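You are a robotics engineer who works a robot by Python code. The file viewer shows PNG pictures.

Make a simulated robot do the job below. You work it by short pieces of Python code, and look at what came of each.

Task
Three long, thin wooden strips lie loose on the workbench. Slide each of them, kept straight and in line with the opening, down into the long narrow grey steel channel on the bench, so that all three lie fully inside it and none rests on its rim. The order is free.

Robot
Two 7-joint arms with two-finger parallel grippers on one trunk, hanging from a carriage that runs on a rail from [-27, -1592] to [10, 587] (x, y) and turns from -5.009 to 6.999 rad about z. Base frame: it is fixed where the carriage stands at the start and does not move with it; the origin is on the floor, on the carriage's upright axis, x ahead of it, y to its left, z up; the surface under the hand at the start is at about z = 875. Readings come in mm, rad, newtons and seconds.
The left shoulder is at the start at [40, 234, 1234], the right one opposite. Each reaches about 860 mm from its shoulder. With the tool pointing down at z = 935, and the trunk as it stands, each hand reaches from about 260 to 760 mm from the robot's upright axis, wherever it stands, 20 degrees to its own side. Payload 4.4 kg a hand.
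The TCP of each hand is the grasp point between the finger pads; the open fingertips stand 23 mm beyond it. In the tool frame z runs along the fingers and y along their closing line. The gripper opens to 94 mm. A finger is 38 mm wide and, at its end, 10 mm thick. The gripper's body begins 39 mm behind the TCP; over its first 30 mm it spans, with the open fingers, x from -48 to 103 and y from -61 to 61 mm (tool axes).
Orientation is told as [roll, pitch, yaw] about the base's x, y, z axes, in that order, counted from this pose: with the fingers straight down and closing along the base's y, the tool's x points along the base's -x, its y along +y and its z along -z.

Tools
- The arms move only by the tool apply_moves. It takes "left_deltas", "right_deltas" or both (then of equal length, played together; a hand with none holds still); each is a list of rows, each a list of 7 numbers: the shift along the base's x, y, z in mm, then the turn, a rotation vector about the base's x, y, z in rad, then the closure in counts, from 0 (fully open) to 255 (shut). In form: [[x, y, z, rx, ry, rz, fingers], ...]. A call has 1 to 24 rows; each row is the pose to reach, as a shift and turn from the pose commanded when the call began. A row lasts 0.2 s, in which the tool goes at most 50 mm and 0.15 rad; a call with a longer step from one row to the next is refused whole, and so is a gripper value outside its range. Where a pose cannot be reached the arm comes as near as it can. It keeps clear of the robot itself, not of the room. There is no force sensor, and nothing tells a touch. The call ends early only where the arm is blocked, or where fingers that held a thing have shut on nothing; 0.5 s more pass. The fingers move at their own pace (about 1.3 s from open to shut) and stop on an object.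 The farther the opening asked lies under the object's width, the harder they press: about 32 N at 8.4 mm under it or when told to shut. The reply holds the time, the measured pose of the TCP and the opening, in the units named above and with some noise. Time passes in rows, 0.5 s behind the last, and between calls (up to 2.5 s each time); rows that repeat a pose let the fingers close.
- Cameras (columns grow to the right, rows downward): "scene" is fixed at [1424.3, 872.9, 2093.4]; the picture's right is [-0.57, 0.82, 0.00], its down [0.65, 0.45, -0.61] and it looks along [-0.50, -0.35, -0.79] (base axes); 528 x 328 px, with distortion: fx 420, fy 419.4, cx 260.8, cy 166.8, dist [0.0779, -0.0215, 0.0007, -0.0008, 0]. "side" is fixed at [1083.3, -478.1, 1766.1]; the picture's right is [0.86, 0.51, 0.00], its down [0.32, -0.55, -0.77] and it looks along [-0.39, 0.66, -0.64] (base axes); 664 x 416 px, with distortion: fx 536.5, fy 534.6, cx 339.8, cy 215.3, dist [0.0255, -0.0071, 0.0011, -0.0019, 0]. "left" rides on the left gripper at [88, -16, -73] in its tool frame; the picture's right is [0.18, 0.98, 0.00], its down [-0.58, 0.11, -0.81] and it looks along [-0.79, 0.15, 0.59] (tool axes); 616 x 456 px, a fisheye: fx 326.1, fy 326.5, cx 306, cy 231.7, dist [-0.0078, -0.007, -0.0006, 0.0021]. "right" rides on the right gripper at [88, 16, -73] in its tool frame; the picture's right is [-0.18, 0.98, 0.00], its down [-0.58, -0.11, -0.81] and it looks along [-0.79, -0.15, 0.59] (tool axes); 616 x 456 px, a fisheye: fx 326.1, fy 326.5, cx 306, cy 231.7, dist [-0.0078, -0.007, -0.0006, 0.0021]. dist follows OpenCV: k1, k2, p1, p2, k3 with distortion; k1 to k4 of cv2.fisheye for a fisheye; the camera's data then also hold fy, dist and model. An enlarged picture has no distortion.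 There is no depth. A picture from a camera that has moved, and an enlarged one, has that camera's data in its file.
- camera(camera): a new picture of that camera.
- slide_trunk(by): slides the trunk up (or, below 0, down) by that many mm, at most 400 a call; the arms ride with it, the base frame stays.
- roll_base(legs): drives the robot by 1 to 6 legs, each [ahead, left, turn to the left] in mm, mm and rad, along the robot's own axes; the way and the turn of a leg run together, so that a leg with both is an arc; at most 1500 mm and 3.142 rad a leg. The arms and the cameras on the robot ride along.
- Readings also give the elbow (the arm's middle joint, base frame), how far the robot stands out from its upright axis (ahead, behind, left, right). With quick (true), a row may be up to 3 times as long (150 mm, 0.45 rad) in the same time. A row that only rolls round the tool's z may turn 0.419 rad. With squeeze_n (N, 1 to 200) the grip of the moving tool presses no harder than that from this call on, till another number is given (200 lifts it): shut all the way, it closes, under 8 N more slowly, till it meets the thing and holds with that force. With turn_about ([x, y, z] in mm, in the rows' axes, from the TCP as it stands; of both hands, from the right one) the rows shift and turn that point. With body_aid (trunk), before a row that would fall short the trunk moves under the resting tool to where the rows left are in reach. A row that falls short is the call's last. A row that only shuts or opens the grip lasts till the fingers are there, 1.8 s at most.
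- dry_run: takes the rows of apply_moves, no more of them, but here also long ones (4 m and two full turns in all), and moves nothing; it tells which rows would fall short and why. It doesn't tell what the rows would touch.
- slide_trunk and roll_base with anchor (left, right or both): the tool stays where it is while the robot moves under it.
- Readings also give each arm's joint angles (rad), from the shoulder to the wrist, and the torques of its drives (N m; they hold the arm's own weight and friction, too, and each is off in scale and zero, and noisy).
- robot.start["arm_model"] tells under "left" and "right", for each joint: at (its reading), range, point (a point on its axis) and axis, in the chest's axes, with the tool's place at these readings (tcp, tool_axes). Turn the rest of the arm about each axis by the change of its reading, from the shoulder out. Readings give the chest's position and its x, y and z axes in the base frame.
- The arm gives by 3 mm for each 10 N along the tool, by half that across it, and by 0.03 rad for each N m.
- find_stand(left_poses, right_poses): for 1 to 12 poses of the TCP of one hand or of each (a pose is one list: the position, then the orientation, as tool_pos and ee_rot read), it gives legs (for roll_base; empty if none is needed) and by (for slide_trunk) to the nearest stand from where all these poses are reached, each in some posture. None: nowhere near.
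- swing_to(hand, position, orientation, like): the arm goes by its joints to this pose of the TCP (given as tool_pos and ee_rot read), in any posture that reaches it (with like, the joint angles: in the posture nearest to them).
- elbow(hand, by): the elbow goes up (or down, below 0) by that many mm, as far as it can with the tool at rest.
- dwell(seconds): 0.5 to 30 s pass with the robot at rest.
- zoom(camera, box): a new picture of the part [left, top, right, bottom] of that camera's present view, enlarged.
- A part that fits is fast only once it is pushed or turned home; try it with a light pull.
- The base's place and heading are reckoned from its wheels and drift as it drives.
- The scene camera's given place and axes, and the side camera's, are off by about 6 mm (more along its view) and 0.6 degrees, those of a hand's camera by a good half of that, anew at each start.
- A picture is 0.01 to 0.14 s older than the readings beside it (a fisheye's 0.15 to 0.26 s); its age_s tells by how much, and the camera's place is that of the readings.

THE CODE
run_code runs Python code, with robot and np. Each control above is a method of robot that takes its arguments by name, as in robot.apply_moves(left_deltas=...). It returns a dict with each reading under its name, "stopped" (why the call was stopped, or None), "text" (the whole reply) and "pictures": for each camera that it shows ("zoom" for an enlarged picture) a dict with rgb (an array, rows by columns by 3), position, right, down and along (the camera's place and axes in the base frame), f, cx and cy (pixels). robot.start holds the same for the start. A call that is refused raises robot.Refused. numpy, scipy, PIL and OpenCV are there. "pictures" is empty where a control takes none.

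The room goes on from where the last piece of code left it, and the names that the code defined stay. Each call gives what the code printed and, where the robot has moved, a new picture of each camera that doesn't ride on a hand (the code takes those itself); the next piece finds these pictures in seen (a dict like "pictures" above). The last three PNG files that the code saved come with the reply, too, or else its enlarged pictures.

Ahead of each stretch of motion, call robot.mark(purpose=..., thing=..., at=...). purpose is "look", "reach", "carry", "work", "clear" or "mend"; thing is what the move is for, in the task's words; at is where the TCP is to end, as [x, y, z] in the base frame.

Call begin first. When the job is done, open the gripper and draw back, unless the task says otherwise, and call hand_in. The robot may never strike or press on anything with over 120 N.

Request:
begin()

```text
The code runs in /workdir/runs/start0.
time_s: 0.0
left_tool_pos: [401.9, 497.3, 1229.3]
left_ee_rot: [-0.001, 0.0, 0.0]
left_opening: 94.0
left_joint angles: [-0.105, 1.958, 0.232, 1.843, 1.972, -1.576, 0.339]
left_joint torques: [10.07, 16.25, 7.1, -0.38, -0.06, -0.15, 0.06]
left_elbow: [88.6, 578.5, 1376.5]
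right_tool_pos: [601.4, 51.0, 1256.5]
right_ee_rot: [-0.002, 0.0, 0.001]
right_opening: 94.2
right_joint angles: [1.772, -0.04, -1.312, 0.916, -1.56, 1.89, -2.157]
right_joint torques: [26.86, 0.79, 2.49, -1.56, 0.54, -0.04, 0.06]
right_elbow: [405.0, -187.7, 1318.2]
trunk travel left (down, up): [-371.0, 399.0]
robot x, y, heading: [-1.6, 0.7, 0.0]
stands out: [655.0, 94.0, 656.0, 294.0]
chest position: [-0.6, -0.5, 1233.9]
chest axes: [[1.0, 0.0, 0.0], [0.0, 1.0, 0.0], [0.0, 0.0, 1.0]]
at 0 s; pictures: scene, side
```

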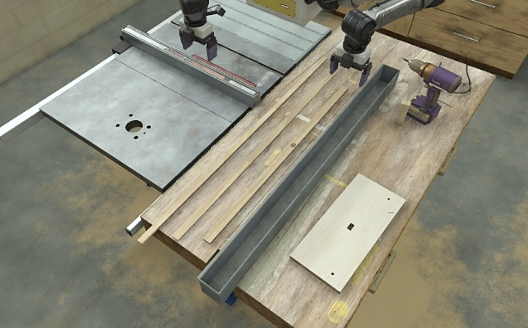

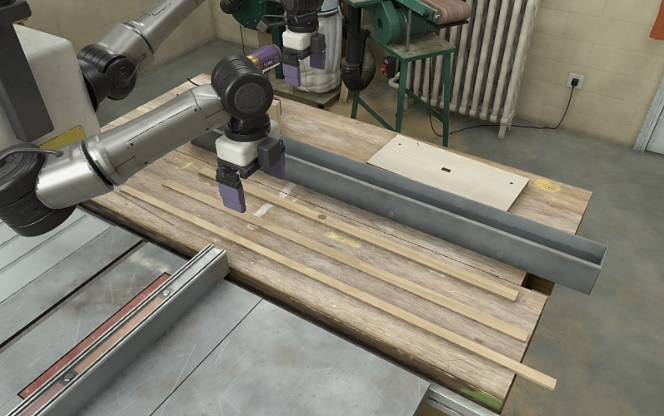

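```python
import numpy as np, cv2
from PIL import Image
print(robot.start.keys())
for k,v in robot.start.items():
    if k not in ('pictures','text'): print(k, v)
for c,p in robot.start['pictures'].items():
    print(c,{k:v for k,v in p.items() if k!='rgb'})
def save(name,rgb,s=1):
    im=Image.fromarray(np.asarray(rgb).astype(np.uint8))
    if s!=1: im=im.resize((int(im.width*s),int(im.height*s)),Image.BICUBIC)
    im.save(name)
P={}
for c in ['left','right']:
    r=robot.camera(camera=c); P[c]=r['pictures'][c]
    print(c,{k:v for k,v in P[c].items() if k!='rgb'})
    save(c+'.png',P[c]['rgb'],2)
save('scene.png',robot.start['pictures']['scene']['rgb'],3)
```

```text
dict_keys(['stopped', 'text', 'time_s', 'left_tool_pos', 'left_ee_rot', 'left_opening', 'left_joint angles', 'left_joint torques', 'left_elbow', 'right_tool_pos', 'right_ee_rot', 'right_opening', 'right_joint angles', 'right_joint torques', 'right_elbow', 'trunk travel left (down, up)', 'robot x, y, heading', 'stands out', 'chest position', 'chest axes', 'pictures', 'arm_model'])
stopped None
time_s 0.0
left_tool_pos [401.9, 497.3, 1229.3]
left_ee_rot [-0.001, 0.0, 0.0]
left_opening 94.0
left_joint angles [-0.105, 1.958, 0.232, 1.843, 1.972, -1.576, 0.339]
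left_joint torques [10.07, 16.25, 7.1, -0.38, -0.06, -0.15, 0.06]
left_elbow [88.6, 578.5, 1376.5]
right_tool_pos [601.4, 51.0, 1256.5]
right_ee_rot [-0.002, 0.0, 0.001]
right_opening 94.2
right_joint angles [1.772, -0.04, -1.312, 0.916, -1.56, 1.89, -2.157]
right_joint torques [26.86, 0.79, 2.49, -1.56, 0.54, -0.04, 0.06]
right_elbow [405.0, -187.7, 1318.2]
trunk travel left (down, up) [-371.0, 399.0]
robot x, y, heading [-1.6, 0.7, 0.0]
stands out [655.0, 94.0, 656.0, 294.0]
chest position [-0.6, -0.5, 1233.9]
chest axes [[1.0, 0.0, 0.0], [0.0, 1.0, 0.0], [0.0, 0.0, 1.0]]
arm_model {'left': {'at': [-0.10524, 1.95739, 0.23126, 1.84254, 1.97205, -1.57516, 0.33824], 'range': [[-1.15192, 2.96706], [-0.40143, 2.56563], [-2.56563, 2.56563], [0.03491, 2.51327], [-2.86234, 2.86234], [-2.00713, 2.00713], [-3.00197, 3.00197]], 'point': [[40.0, 161.4, 0.0], [40.0, 234.3, 0.0], [44.4, 338.4, 42.2], [85.8, 578.5, 143.9], [193.5, 571.1, 156.5], [402.3, 497.7, 157.5], [402.3, 497.7, 102.5]], 'axis': [[0.0, -1.0, 0.0], [0.9945, 0.0, -0.105], [-0.0396, -0.9262, -0.375], [0.1334, 0.367, -0.9206], [-0.9433, 0.3318, -0.0044], [-0.3318, -0.9433, 0.0], [0.0001, 0.0, 1.0]], 'slides': [False, False, False, False, False, False, False], 'tcp': [402.3, 497.7, -4.5], 'tool_axes': [[-1.0, 0.0, 0.0001], [0.0, 1.0, 0.0], [-0.0001, 0.0, -1.0]]}, 'right': {'at': [1.77151, -0.03997, -1.31301, 0.91595, -1.5598, 1.88949, -2.15793], 'range': [[-1.15192, 2.96706], [-0.40143, 2.56563], [-2.56563, 2.56563], [0.03491, 2.51327], [-2.86234, 2.86234], [-2.00713, 2.00713], [-3.00197, 3.00197]], 'point': [[40.0, -161.4, 0.0], [40.0, -234.4, 0.0], [150.0, -229.9, 22.4], [403.9, -189.1, 82.2], [484.7, -124.2, 115.1], [601.1, 50.8, 184.5], [601.1, 50.8, 129.5]], 'axis': [[0.0, -1.0, 0.0], [0.1993, 0.0, -0.9799], [0.9792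, 0.04, 0.1991], [-0.1827, -0.2548, 0.9496], [0.5259, 0.7907, 0.3134], [-0.8327, 0.5538, 0.0], [0.0, 0.0, -1.0]], 'slides': [False, False, False, False, False, False, False], 'tcp': [601.1, 50.8, 22.5], 'tool_axes': [[-1.0, -0.0002, 0.0], [-0.0002, 1.0, 0.0], [0.0, 0.0, -1.0]]}}
scene {'position': array([1424.3,  872.9, 2093.4]), 'right': array([-0.5725,  0.8199,  0.    ]), 'down': array([ 0.6483,  0.4527, -0.6122]), 'along': array([-0.5019, -0.3505, -0.7907]), 'f': 420.0, 'cx': 260.8, 'cy': 166.8, 'fy': 419.4, 'dist': array([ 0.0779, -0.0215,  0.0007, -0.0008,  0.    ]), 'model': 'radial', 'age_s': 0.036}
right {'position': array([ 513.2,   67.2, 1328.9]), 'right': array([ 0.1851,  0.9827, -0.001 ]), 'down': array([ 0.5817, -0.1087,  0.8061]), 'along': array([ 0.7921, -0.1498, -0.5918]), 'f': 326.1, 'cx': 306.0, 'cy': 231.7, 'fy': 326.5, 'dist': array([-0.0078, -0.007 , -0.0006,  0.0021]), 'model': 'fisheye', 'age_s': 0.162}
left {'position': array([ 315.3,  481.7, 1301. ]), 'right': array([-1.844e-01,  9.829e-01, -2.000e-04]), 'down': array([0.5835, 0.1096, 0.8048]), 'along': array([ 0.791 ,  0.1482, -0.5937]), 'f': 326.1, 'cx': 306.0, 'cy': 231.7, 'fy': 326.5, 'dist': array([-0.0078, -0.007 , -0.0006,  0.0021]), 'model': 'fisheye', 'age_s': 0.207}
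side {'position': array([1083.3, -478.1, 1766.1]), 'right': array([0.8612, 0.5083, 0.    ]), 'down': array([ 0.3242, -0.5492, -0.7702]), 'along': array([-0.3915,  0.6633, -0.6378]), 'f': 536.5, 'cx': 339.8, 'cy': 215.3, 'fy': 534.6, 'dist': array([ 0.0255, -0.0071,  0.0011, -0.0019,  0.    ]), 'model': 'radial', 'age_s': 0.033}
left {'position': array([ 315.3,  481.7, 1301. ]), 'right': array([-1.844e-01,  9.829e-01, -2.000e-04]), 'down': array([0.5835, 0.1096, 0.8048]), 'along': array([ 0.791 ,  0.1482, -0.5937]), 'f': 326.1, 'cx': 306.0, 'cy': 231.7, 'fy': 326.5, 'dist': array([-0.0078, -0.007 , -0.0006,  0.0021]), 'model': 'fisheye', 'age_s': 0.207}
right {'position': array([ 513.2,   67.2, 1328.9]), 'right': array([ 0.1851,  0.9827, -0.001 ]), 'down': array([ 0.5817, -0.1087,  0.8061]), 'along': array([ 0.7921, -0.1498, -0.5918]), 'f': 326.1, 'cx': 306.0, 'cy': 231.7, 'fy': 326.5, 'dist': array([-0.0078, -0.007 , -0.0006,  0.0021]), 'model': 'fisheye', 'age_s': 0.162}
at 0 s; pictures: left.png, right.png, scene.png
```

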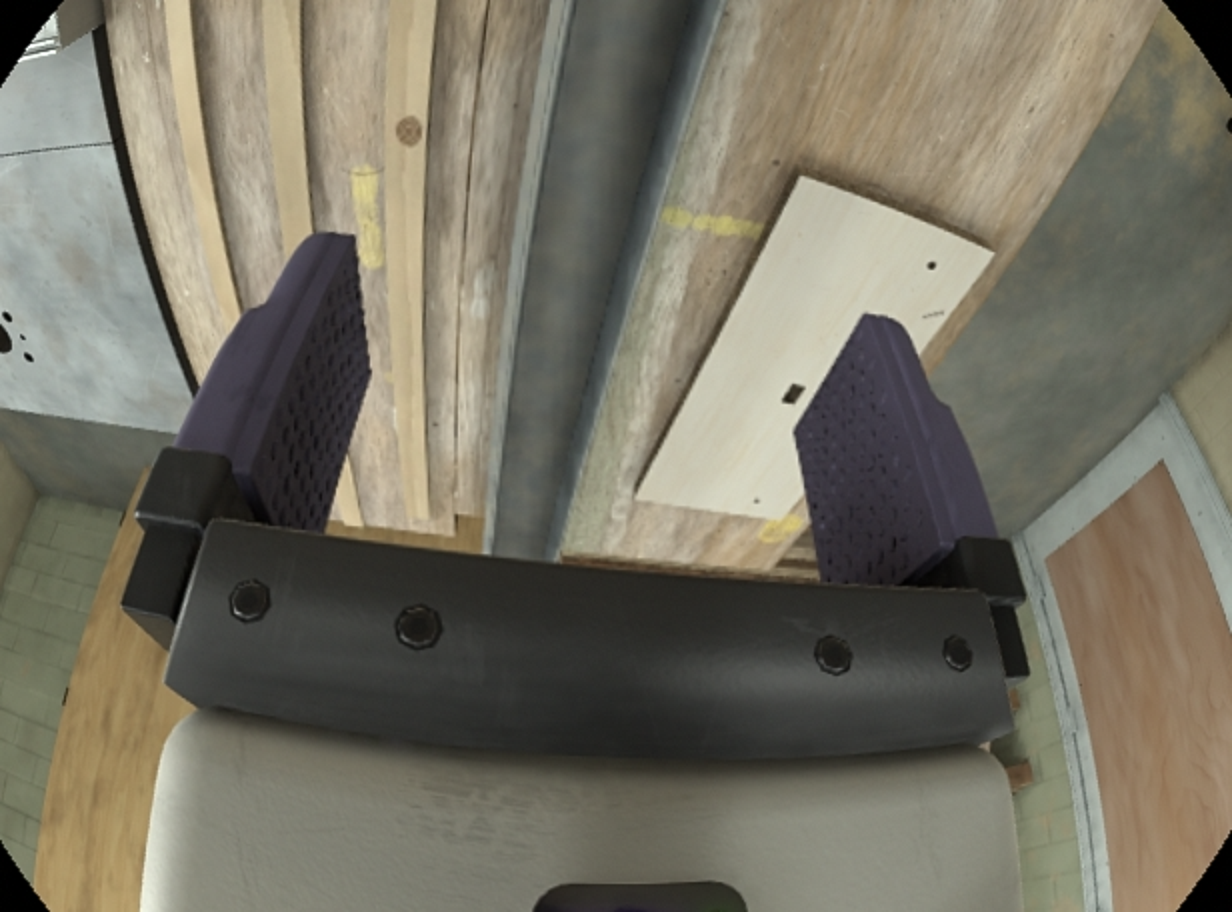

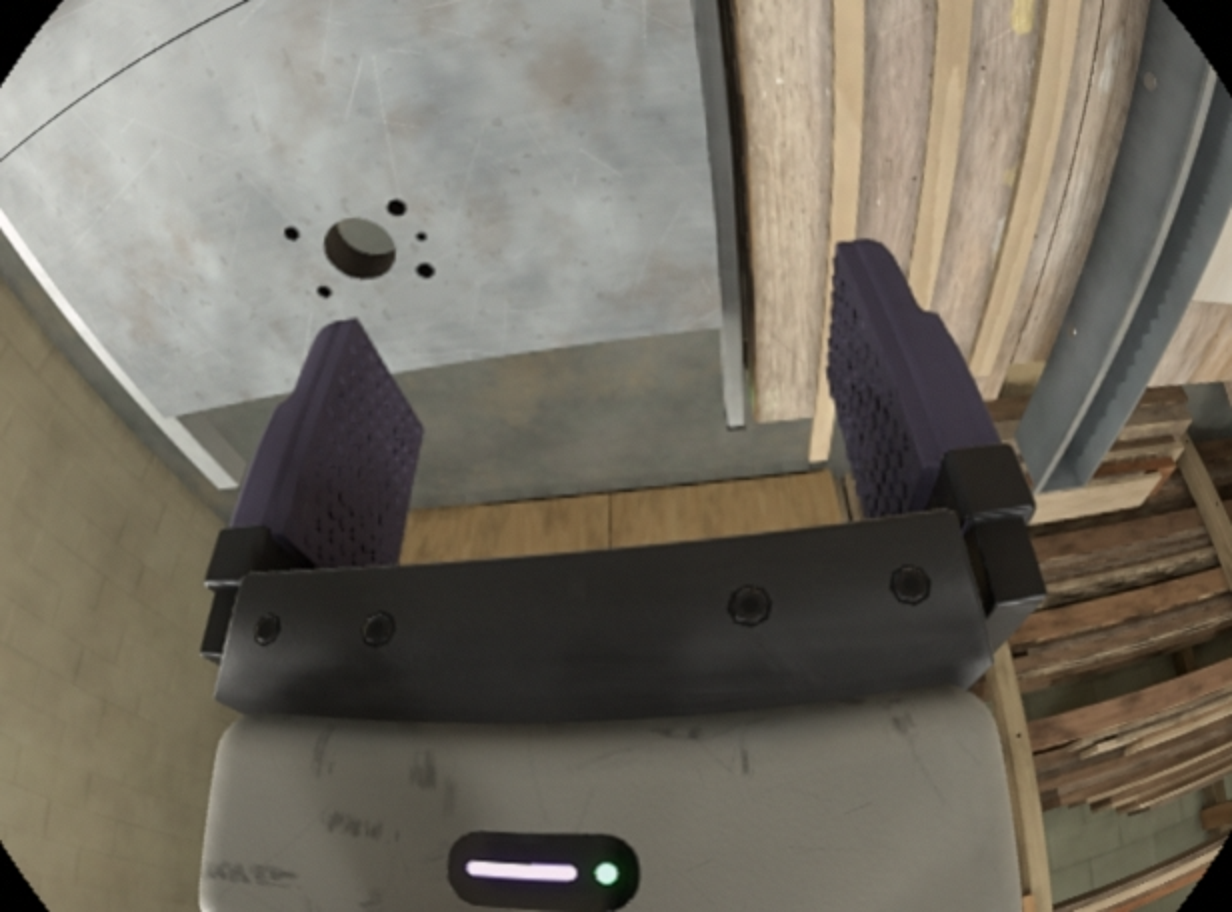

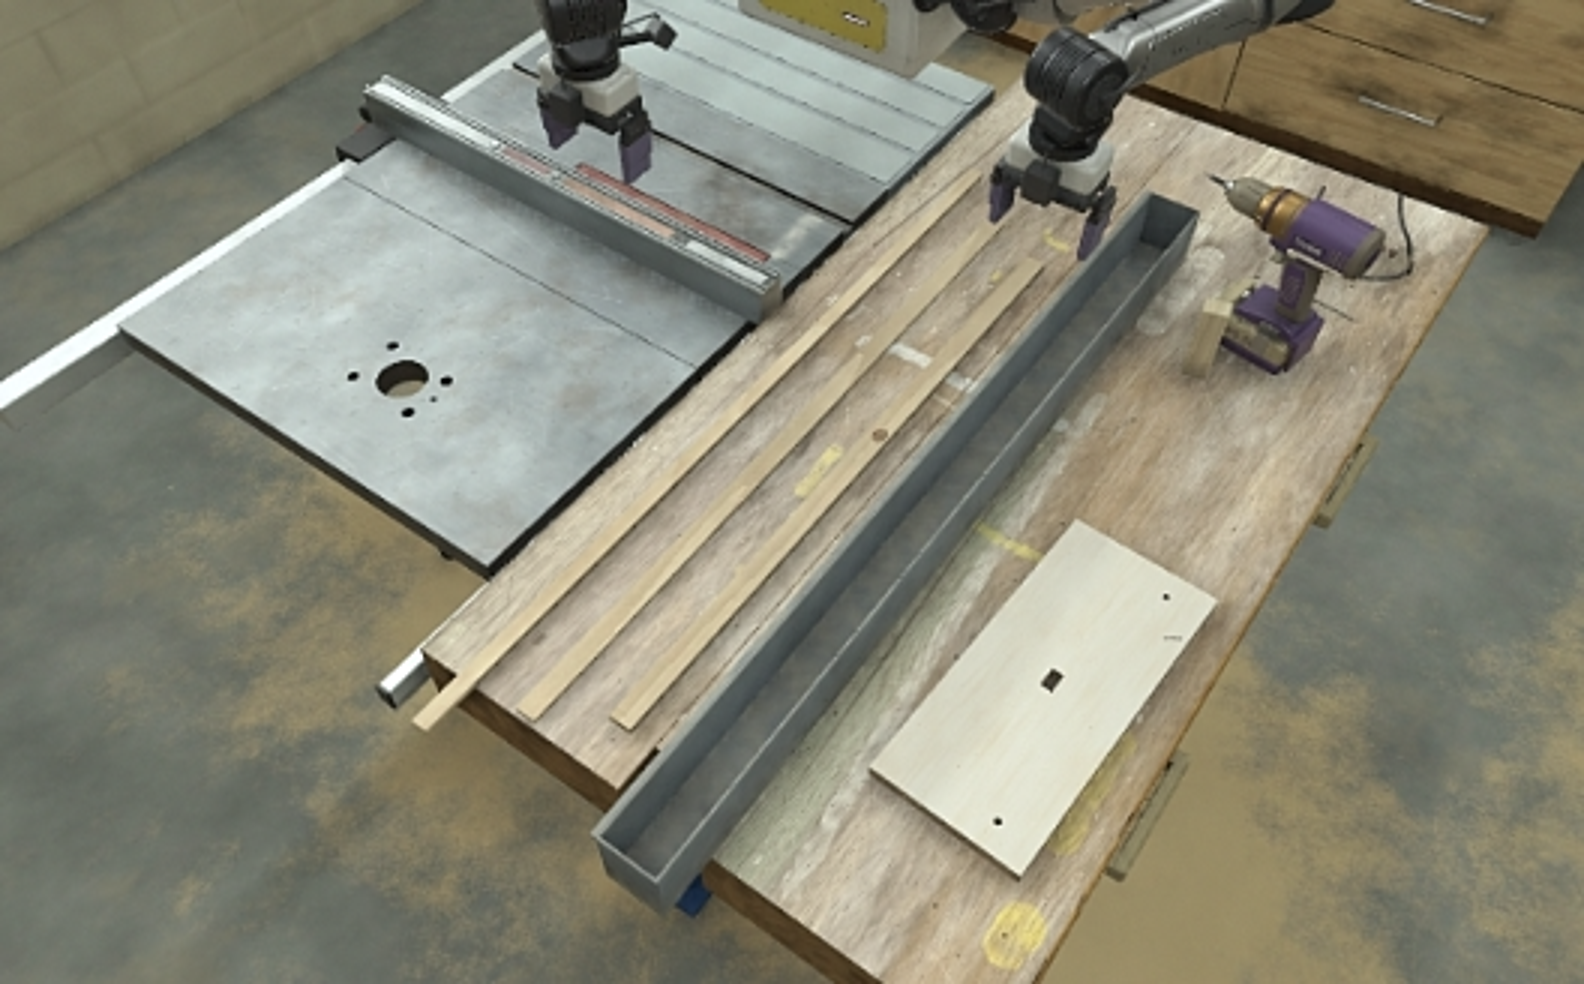

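```python
Z={}
def zoom(name,cam,box):
    r=robot.zoom(camera=cam,box=box); p=r['pictures']['zoom']; Z[name]=p
    save(name+'.png',p['rgb'],2 if p['rgb'].shape[1]<700 else 1)
    print(name,p['rgb'].shape,{k:v for k,v in p.items() if k!='rgb'})
    return p
zoom('sc_far','scene',[120,195,260,315])
zoom('sc_near','scene',[300,35,420,125])
zoom('sd_far','side',[460,230,630,400])
```

```text
sc_far (328, 528, 3) {'position': array([1424.3,  872.9, 2093.4]), 'right': array([-0.5725,  0.8199,  0.    ]), 'down': array([ 0.6483,  0.4527, -0.6122]), 'along': array([-0.5019, -0.3505, -0.7907]), 'f': 1158.5, 'cx': 457.3, 'cy': -77.1, 'age_s': 0.036}
sc_near (328, 528, 3) {'position': array([1424.3,  872.9, 2093.4]), 'right': array([-0.5725,  0.8199,  0.    ]), 'down': array([ 0.6483,  0.4527, -0.6122]), 'along': array([-0.5019, -0.3505, -0.7907]), 'f': 1539.7, 'cx': -96.3, 'cy': 480.3, 'age_s': 0.036}
sd_far (415, 664, 3) {'position': array([1083.3, -478.1, 1766.1]), 'right': array([0.8612, 0.5083, 0.    ]), 'down': array([ 0.3242, -0.5492, -0.7702]), 'along': array([-0.3915,  0.6633, -0.6378]), 'f': 1309.5, 'cx': -167.3, 'cy': -35.5, 'age_s': 0.033}
at 0 s; pictures: sc_far.png, sc_near.png, sd_far.png
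```

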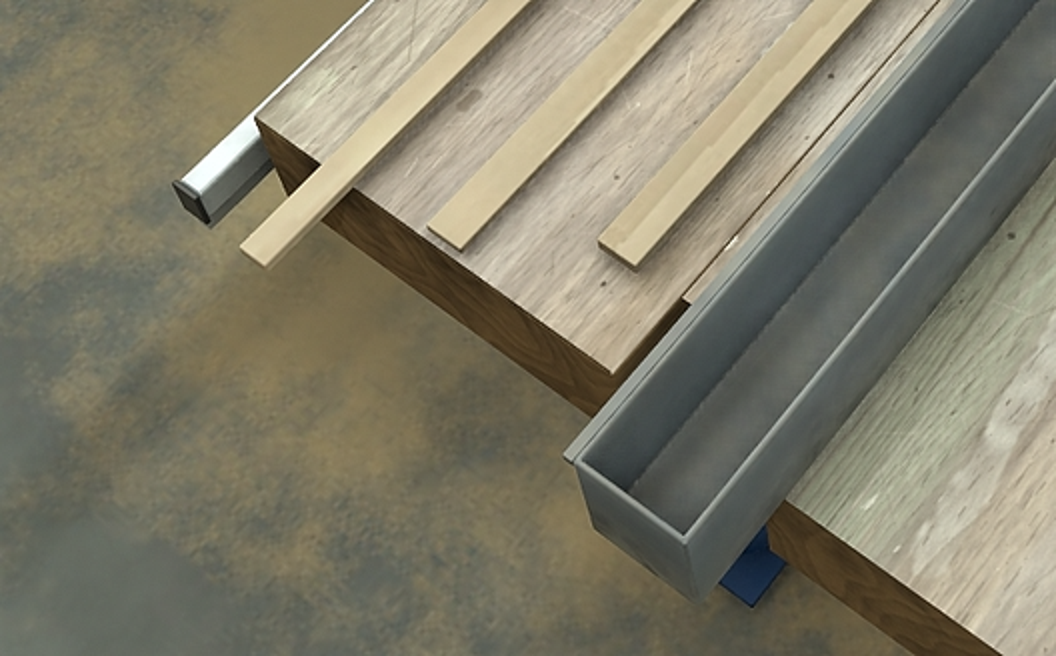

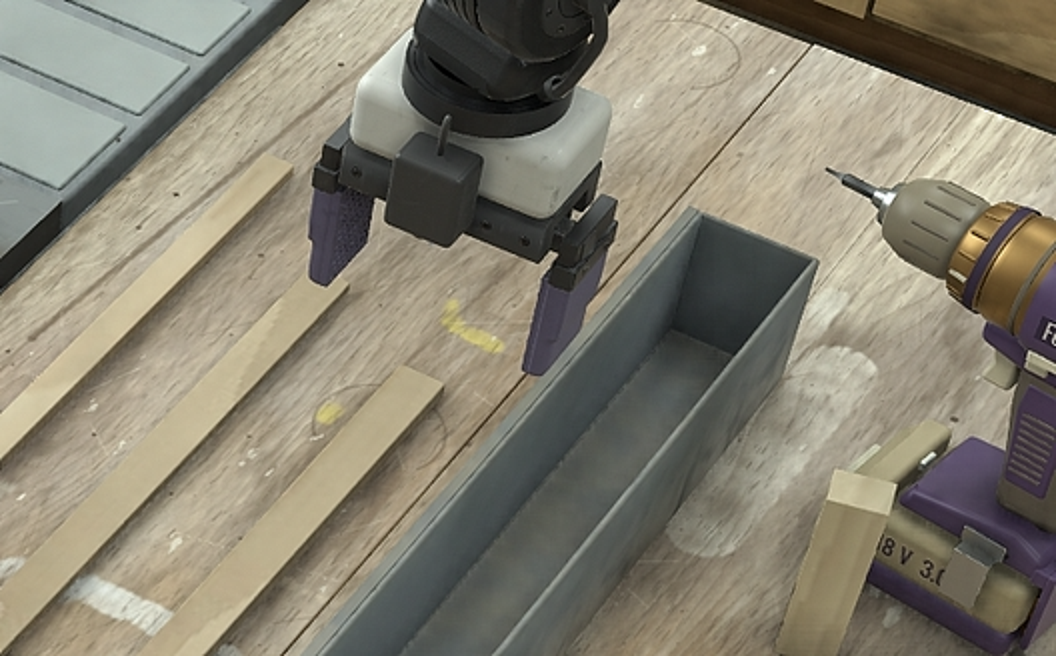

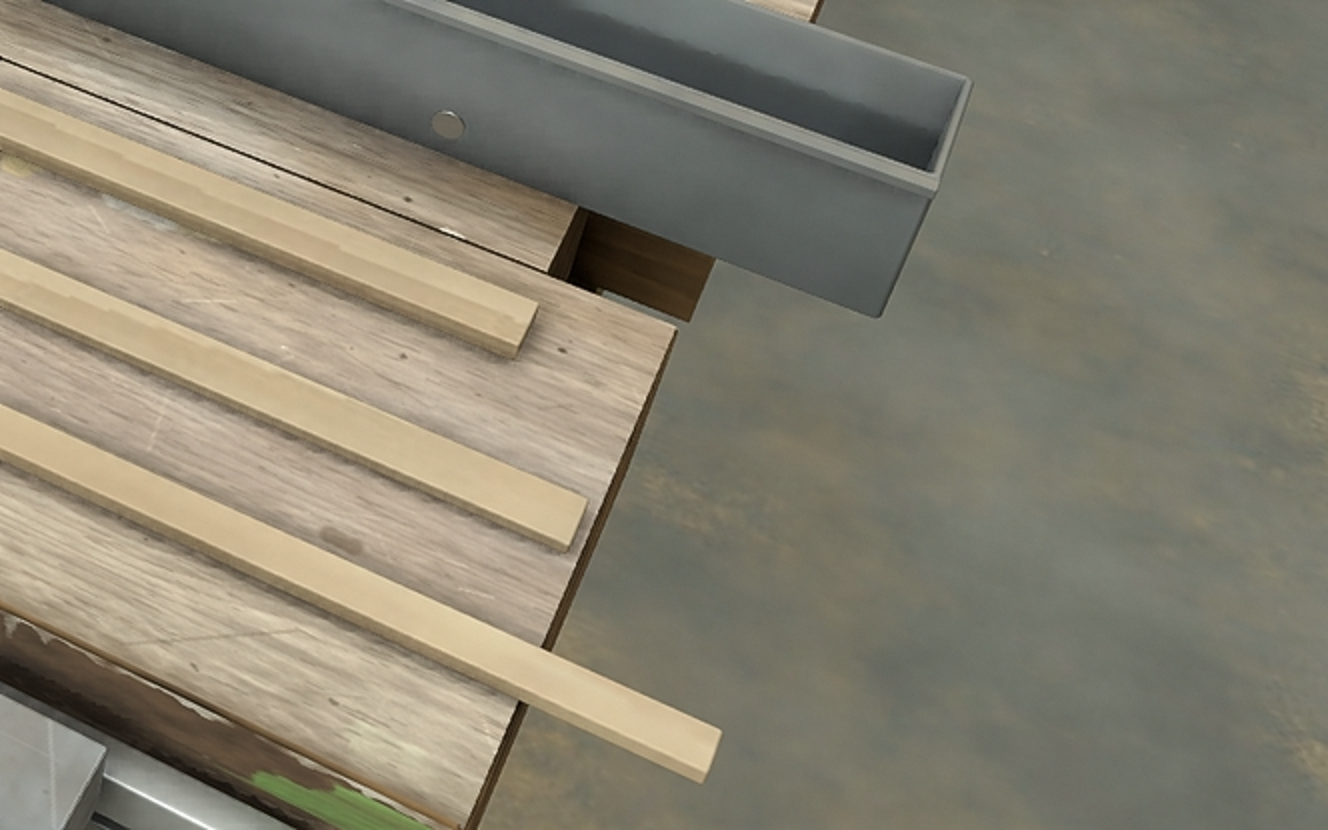

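```python
zoom('sd_near','side',[80,115,260,235])
zoom('sd_mid','side',[240,150,440,290])
zoom('sc_mid','scene',[220,100,360,200])
```

```text
sd_near (415, 664, 3) {'position': array([1083.3, -478.1, 1766.1]), 'right': array([0.8612, 0.5083, 0.    ]), 'down': array([ 0.3242, -0.5492, -0.7702]), 'along': array([-0.3915,  0.6633, -0.6378]), 'f': 1851.1, 'cx': 913.8, 'cy': 346.9, 'age_s': 0.033}
sd_mid (415, 664, 3) {'position': array([1083.3, -478.1, 1766.1]), 'right': array([0.8612, 0.5083, 0.    ]), 'down': array([ 0.3242, -0.5492, -0.7702]), 'along': array([-0.3915,  0.6633, -0.6378]), 'f': 1585.6, 'cx': 330.9, 'cy': 193.6, 'age_s': 0.033}
sc_mid (328, 528, 3) {'position': array([1424.3,  872.9, 2093.4]), 'right': array([-0.5725,  0.8199,  0.    ]), 'down': array([ 0.6483,  0.4527, -0.6122]), 'along': array([-0.5019, -0.3505, -0.7907]), 'f': 1379.2, 'cx': 168.6, 'cy': 219.2, 'age_s': 0.036}
at 0 s; pictures: sd_near.png, sd_mid.png, sc_mid.png
```

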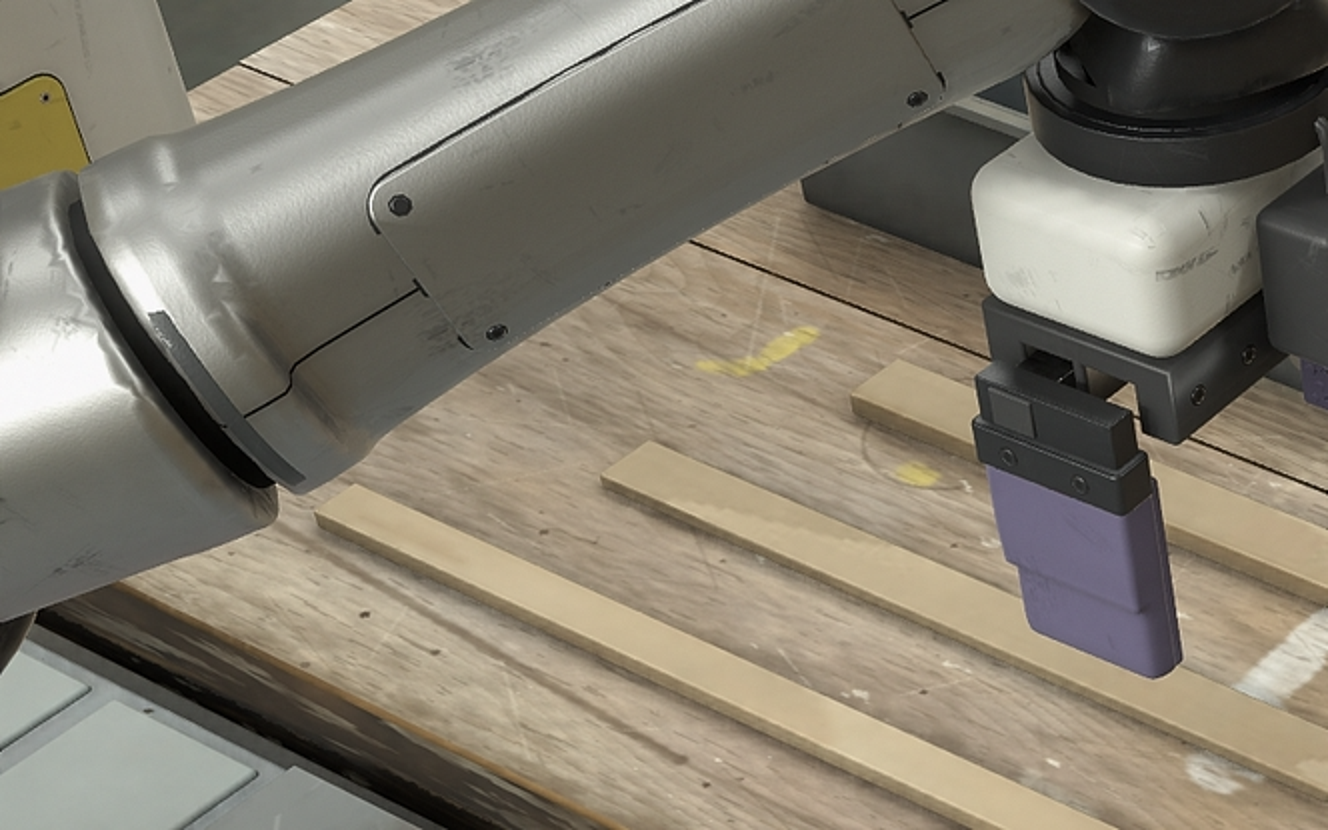

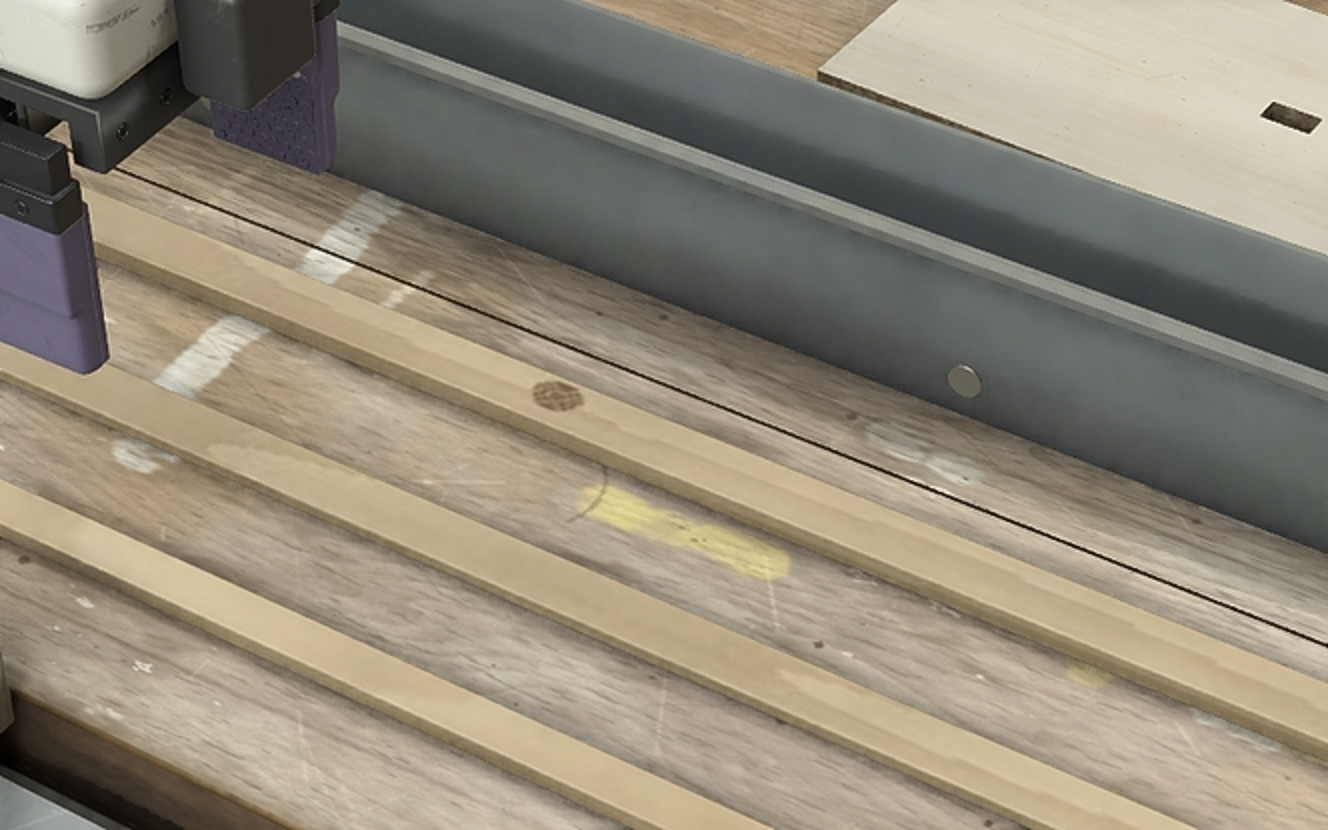

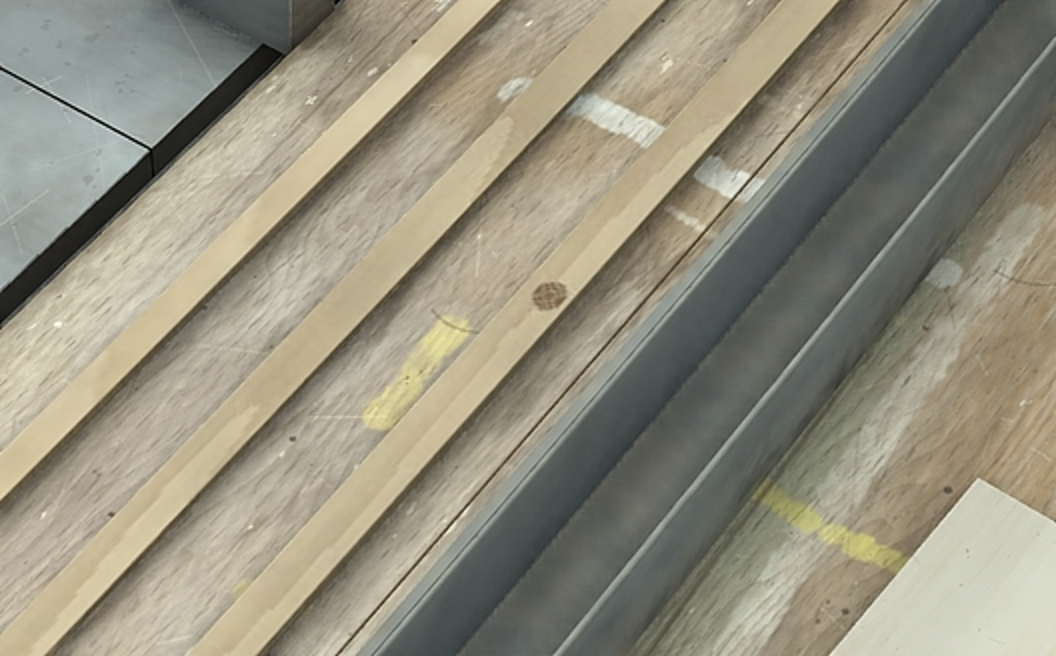

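```python
def ray(p,u,v,s=1):
    u=(u+.5)/s-.5; v=(v+.5)/s-.5
    fy=p.get('fy',p['f'])
    K=np.array([[p['f'],0,p['cx']],[0,fy,p['cy']],[0,0,1.]])
    pt=np.array([[[u,v]]],float)
    m=p.get('model')
    if m=='fisheye': n=cv2.fisheye.undistortPoints(pt,K,np.array(p['dist'],float))[0,0]
    elif 'dist' in p and p['dist'] is not None: n=cv2.undistortPoints(pt,K,np.array(p['dist'],float))[0,0]
    else: n=np.array([(u-p['cx'])/p['f'],(v-p['cy'])/fy])
    d=n[0]*np.array(p['right'])+n[1]*np.array(p['down'])+np.array(p['along'])
    return np.array(p['position'],float),d/np.linalg.norm(d)
def onz(p,u,v,z,s=2):
    o,d=ray(p,u,v,s); return o+d*(z-o[2])/d[2]
def tri(*rs):
    A=np.zeros((3,3));b=np.zeros(3)
    for o,d in rs:
        M=np.eye(3)-np.outer(d,d);A+=M;b+=M@o
    x=np.linalg.solve(A,b)
    return x,[round(float(np.linalg.norm(np.cross(x-o,d))),1) for o,d in rs]
def proj(p,X):
    X=np.atleast_2d(X)-np.array(p['position'])
    c=np.stack([X@p['right'],X@p['down'],X@p['along']],1)
    K=np.array([[p['f'],0,p['cx']],[0,p.get('fy',p['f']),p['cy']],[0,0,1.]])
    if p.get('model')=='fisheye':
        r=np.hypot(c[:,0],c[:,1]);th=np.arctan2(r,c[:,2]);k=p['dist']
        td=th*(1+k[0]*th**2+k[1]*th**4+k[2]*th**6+k[3]*th**8)
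        return np.stack([K[0,0]*td*c[:,0]/r+K[0,2],K[1,1]*td*c[:,1]/r+K[1,2]],1)
    d=np.array(p['dist'],float) if 'dist' in p else np.zeros(5)
    return cv2.projectPoints(c,np.zeros(3),np.zeros(3),K,d)[0][:,0]
np.set_printoptions(precision=1,suppress=True)
pairs={
'A far -y':(('sc_far',239,247),('sd_far',704,771)),
'A far +y':(('sc_far',266,265),('sd_far',722,731)),
'B far -y':(('sc_far',428,227),('sd_far',566,544)),
'B far +y':(('sc_far',461,249),('sd_far',588,498)),
'C far -y':(('sc_far',598,240),('sd_far',516,346)),
'C far +y':(('sc_far',635,265),('sd_far',538,303)),
'A near -y':(('sc_near',264,153),('sd_near',315,512)),
'A near +y':(('sc_near',293,165),('sd_near',355,484)),
'B near +y':(('sc_near',349,284),('sd_near',650,441)),
'C near -y':(('sc_near',402,365),('sd_near',851,394)),
'C near +y':(('sc_near',444,384),('sd_near',898,359)),
'knot':(('sc_mid',549,296),('sd_mid',557,396)),
'bench corner':(('sc_far',612,374),('sd_far',677,328)),
'bench notch':(('sc_far',683,297),('sd_far',550,274)),
'chan far +y top':(('sc_far',686,543),('sd_far',971,79)),
'chan far -y top':(('sc_far',564,457),('sd_far',935,190)),
'spot':(('sc_far',604,284),('sd_far',563,351)),
'spot2':(('sc_far',467,100),('sd_far',342,541)),
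'spot3':(('sc_mid',292,439),('sd_mid',819,645)),
'spot4':(('sc_mid',311,100),('sd_mid',143,666)),
'yel':(('sc_near',329,413),('sd_near',917,474)),
'spot5':(('sc_near',174,196),('sd_near',364,615)),
}
T={}
for k,(a,b) in pairs.items():
    x,e=tri(ray(Z[a[0]],a[1],a[2],2),ray(Z[b[0]],b[1],b[2],2));T[k]=x
    print(k,x,e)
print('knot left',onz(P['left'],408,130,885), tri(ray(P['left'],408,130,2),ray(Z['sc_mid'],549,296,2),ray(Z['sd_mid'],557,396,2)))
```

```text
A far -y [1132.4  193.6  903.6] [3.7, 3.7]
A far +y [1133.   214.5  904. ] [4.8, 4.8]
B far -y [1059.6  272.6  901. ] [3.2, 3.2]
B far +y [1060.5  298.6  903. ] [3.7, 3.7]
C far -y [1011.9  360.9  906.6] [3.2, 3.2]
C far +y [1012.9  389.   908.1] [3.4, 3.4]
A near -y [ -7.1 215.3 903.3] [1.2, 1.2]
A near +y [ -7.1 235.7 903.6] [1.4, 1.4]
B near +y [ 69.9 317.  902.3] [1.2, 1.2]
C near -y [120.6 378.4 906.6] [0.7, 0.7]
C near +y [121.6 405.9 907.4] [1.0, 1.0]
knot [520.4 387.1 908.2] [0.6, 0.6]
bench corner [1068.7  416.4  897.2] [3.6, 3.6]
bench notch [1010.6  419.8  898. ] [4.6, 4.6]
chan far +y top [1143.8  536.7  985.9] [3.9, 3.9]
chan far -y top [1143.4  458.5  984.7] [3.6, 3.6]
spot [1029.   377.7  897.5] [3.8, 3.8]
spot2 [980.8 231.6 896.6] [3.1, 3.1]
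spot3 [681.  322.1 896.7] [1.6, 1.6]
spot4 [459.9 179.3 894.6] [0.5, 0.5]
yel [169.9 359.6 896.9] [0.7, 0.7]
spot5 [ 49.3 185.9 894.5] [1.7, 1.7]
knot left [516.6 376.6 885. ] (array([514.3, 385.2, 902.8]), [7.3, 1.1, 7.1])
at 0 s; pictures: none, as the robot has not moved
```

```python
zoom('sc_L','scene',[318,45,388,95])
zoom('sc_R','scene',[165,15,235,68])
zoom('sd_R','side',[200,135,300,220])
```

```text
sc_L (328, 528, 3) {'position': array([1424.3,  872.9, 2093.4]), 'right': array([-0.6,  0.8,  0. ]), 'down': array([ 0.6,  0.5, -0.6]), 'along': array([-0.5, -0.4, -0.8]), 'f': 2767.5, 'cx': -339.2, 'cy': 798.3, 'age_s': 0.036}
sc_R (328, 528, 3) {'position': array([1424.3,  872.9, 2093.4]), 'right': array([-0.6,  0.8,  0. ]), 'down': array([ 0.6,  0.5, -0.6]), 'along': array([-0.5, -0.4, -0.8]), 'f': 2630.0, 'cx': 641.2, 'cy': 943.2, 'age_s': 0.036}
sd_R (415, 664, 3) {'position': array([1083.3, -478.1, 1766.1]), 'right': array([0.9, 0.5, 0. ]), 'down': array([ 0.3, -0.5, -0.8]), 'along': array([-0.4,  0.7, -0.6]), 'f': 2611.3, 'cx': 767.7, 'cy': 391.8, 'age_s': 0.033}
at 0 s; pictures: sc_L.png, sc_R.png, sd_R.png
```

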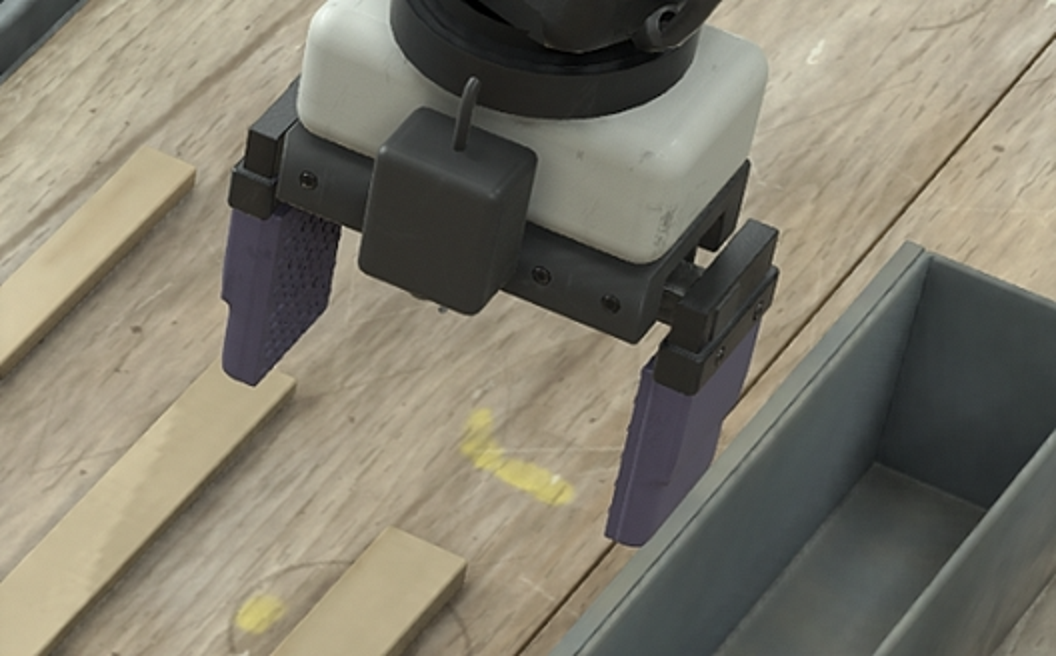

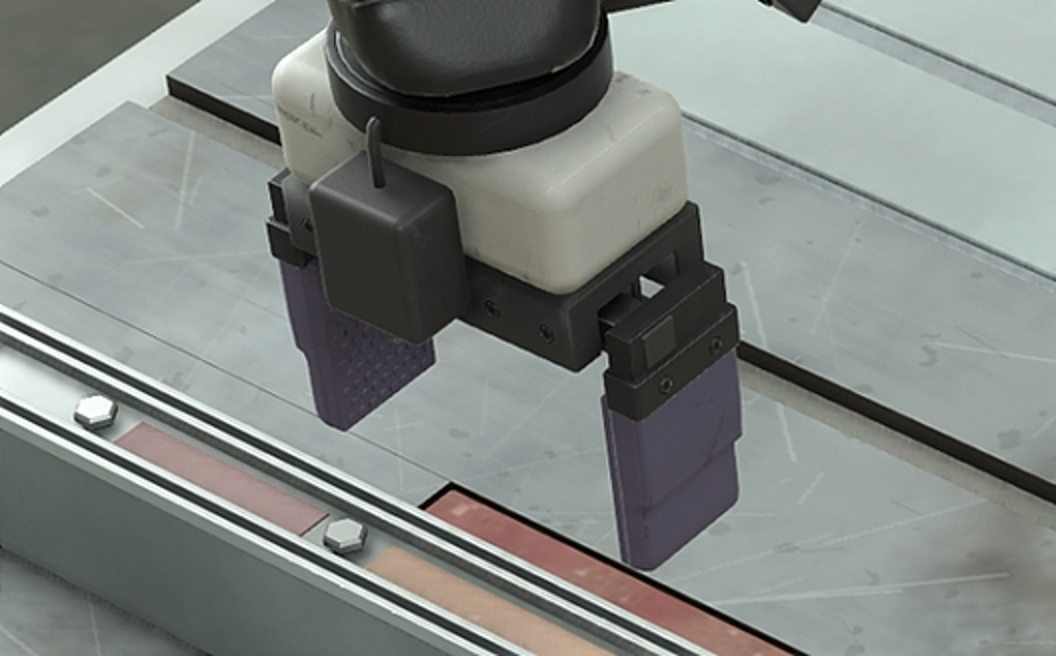

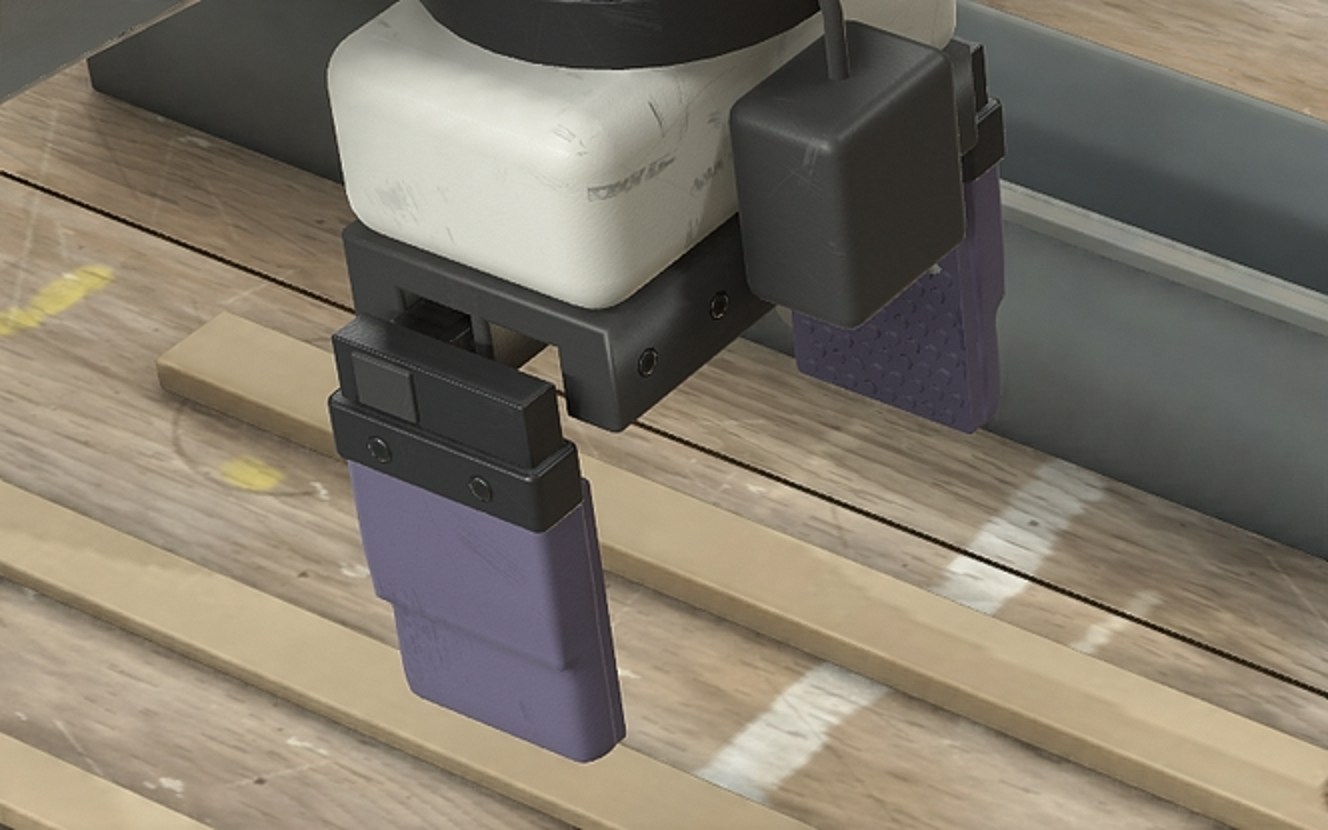

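```python
zoom('sd_L','side',[260,25,350,95])
zoom('l_a','left',[60,0,360,190])
zoom('r_a','right',[340,0,600,240])
```

```text
sd_L (415, 664, 3) {'position': array([1083.3, -478.1, 1766.1]), 'right': array([0.9, 0.5, 0. ]), 'down': array([ 0.3, -0.5, -0.8]), 'along': array([-0.4,  0.7, -0.6]), 'f': 3175.1, 'cx': 536.9, 'cy': 1128.2, 'age_s': 0.033}
l_a (616, 616, 3) {'position': array([ 315.3,  481.7, 1301. ]), 'right': array([-0.2,  1. , -0. ]), 'down': array([0.6, 0.1, 0.8]), 'along': array([ 0.8,  0.1, -0.6]), 'f': 416.8, 'cx': 530.5, 'cy': 584.4, 'age_s': 0.207}
r_a (616, 616, 3) {'position': array([ 513.2,   67.2, 1328.9]), 'right': array([ 0.2,  1. , -0. ]), 'down': array([ 0.6, -0.1,  0.8]), 'along': array([ 0.8, -0.1, -0.6]), 'f': 282.5, 'cx': 10.0, 'cy': 605.6, 'age_s': 0.162}
at 0 s; pictures: sd_L.png, l_a.png, r_a.png
```

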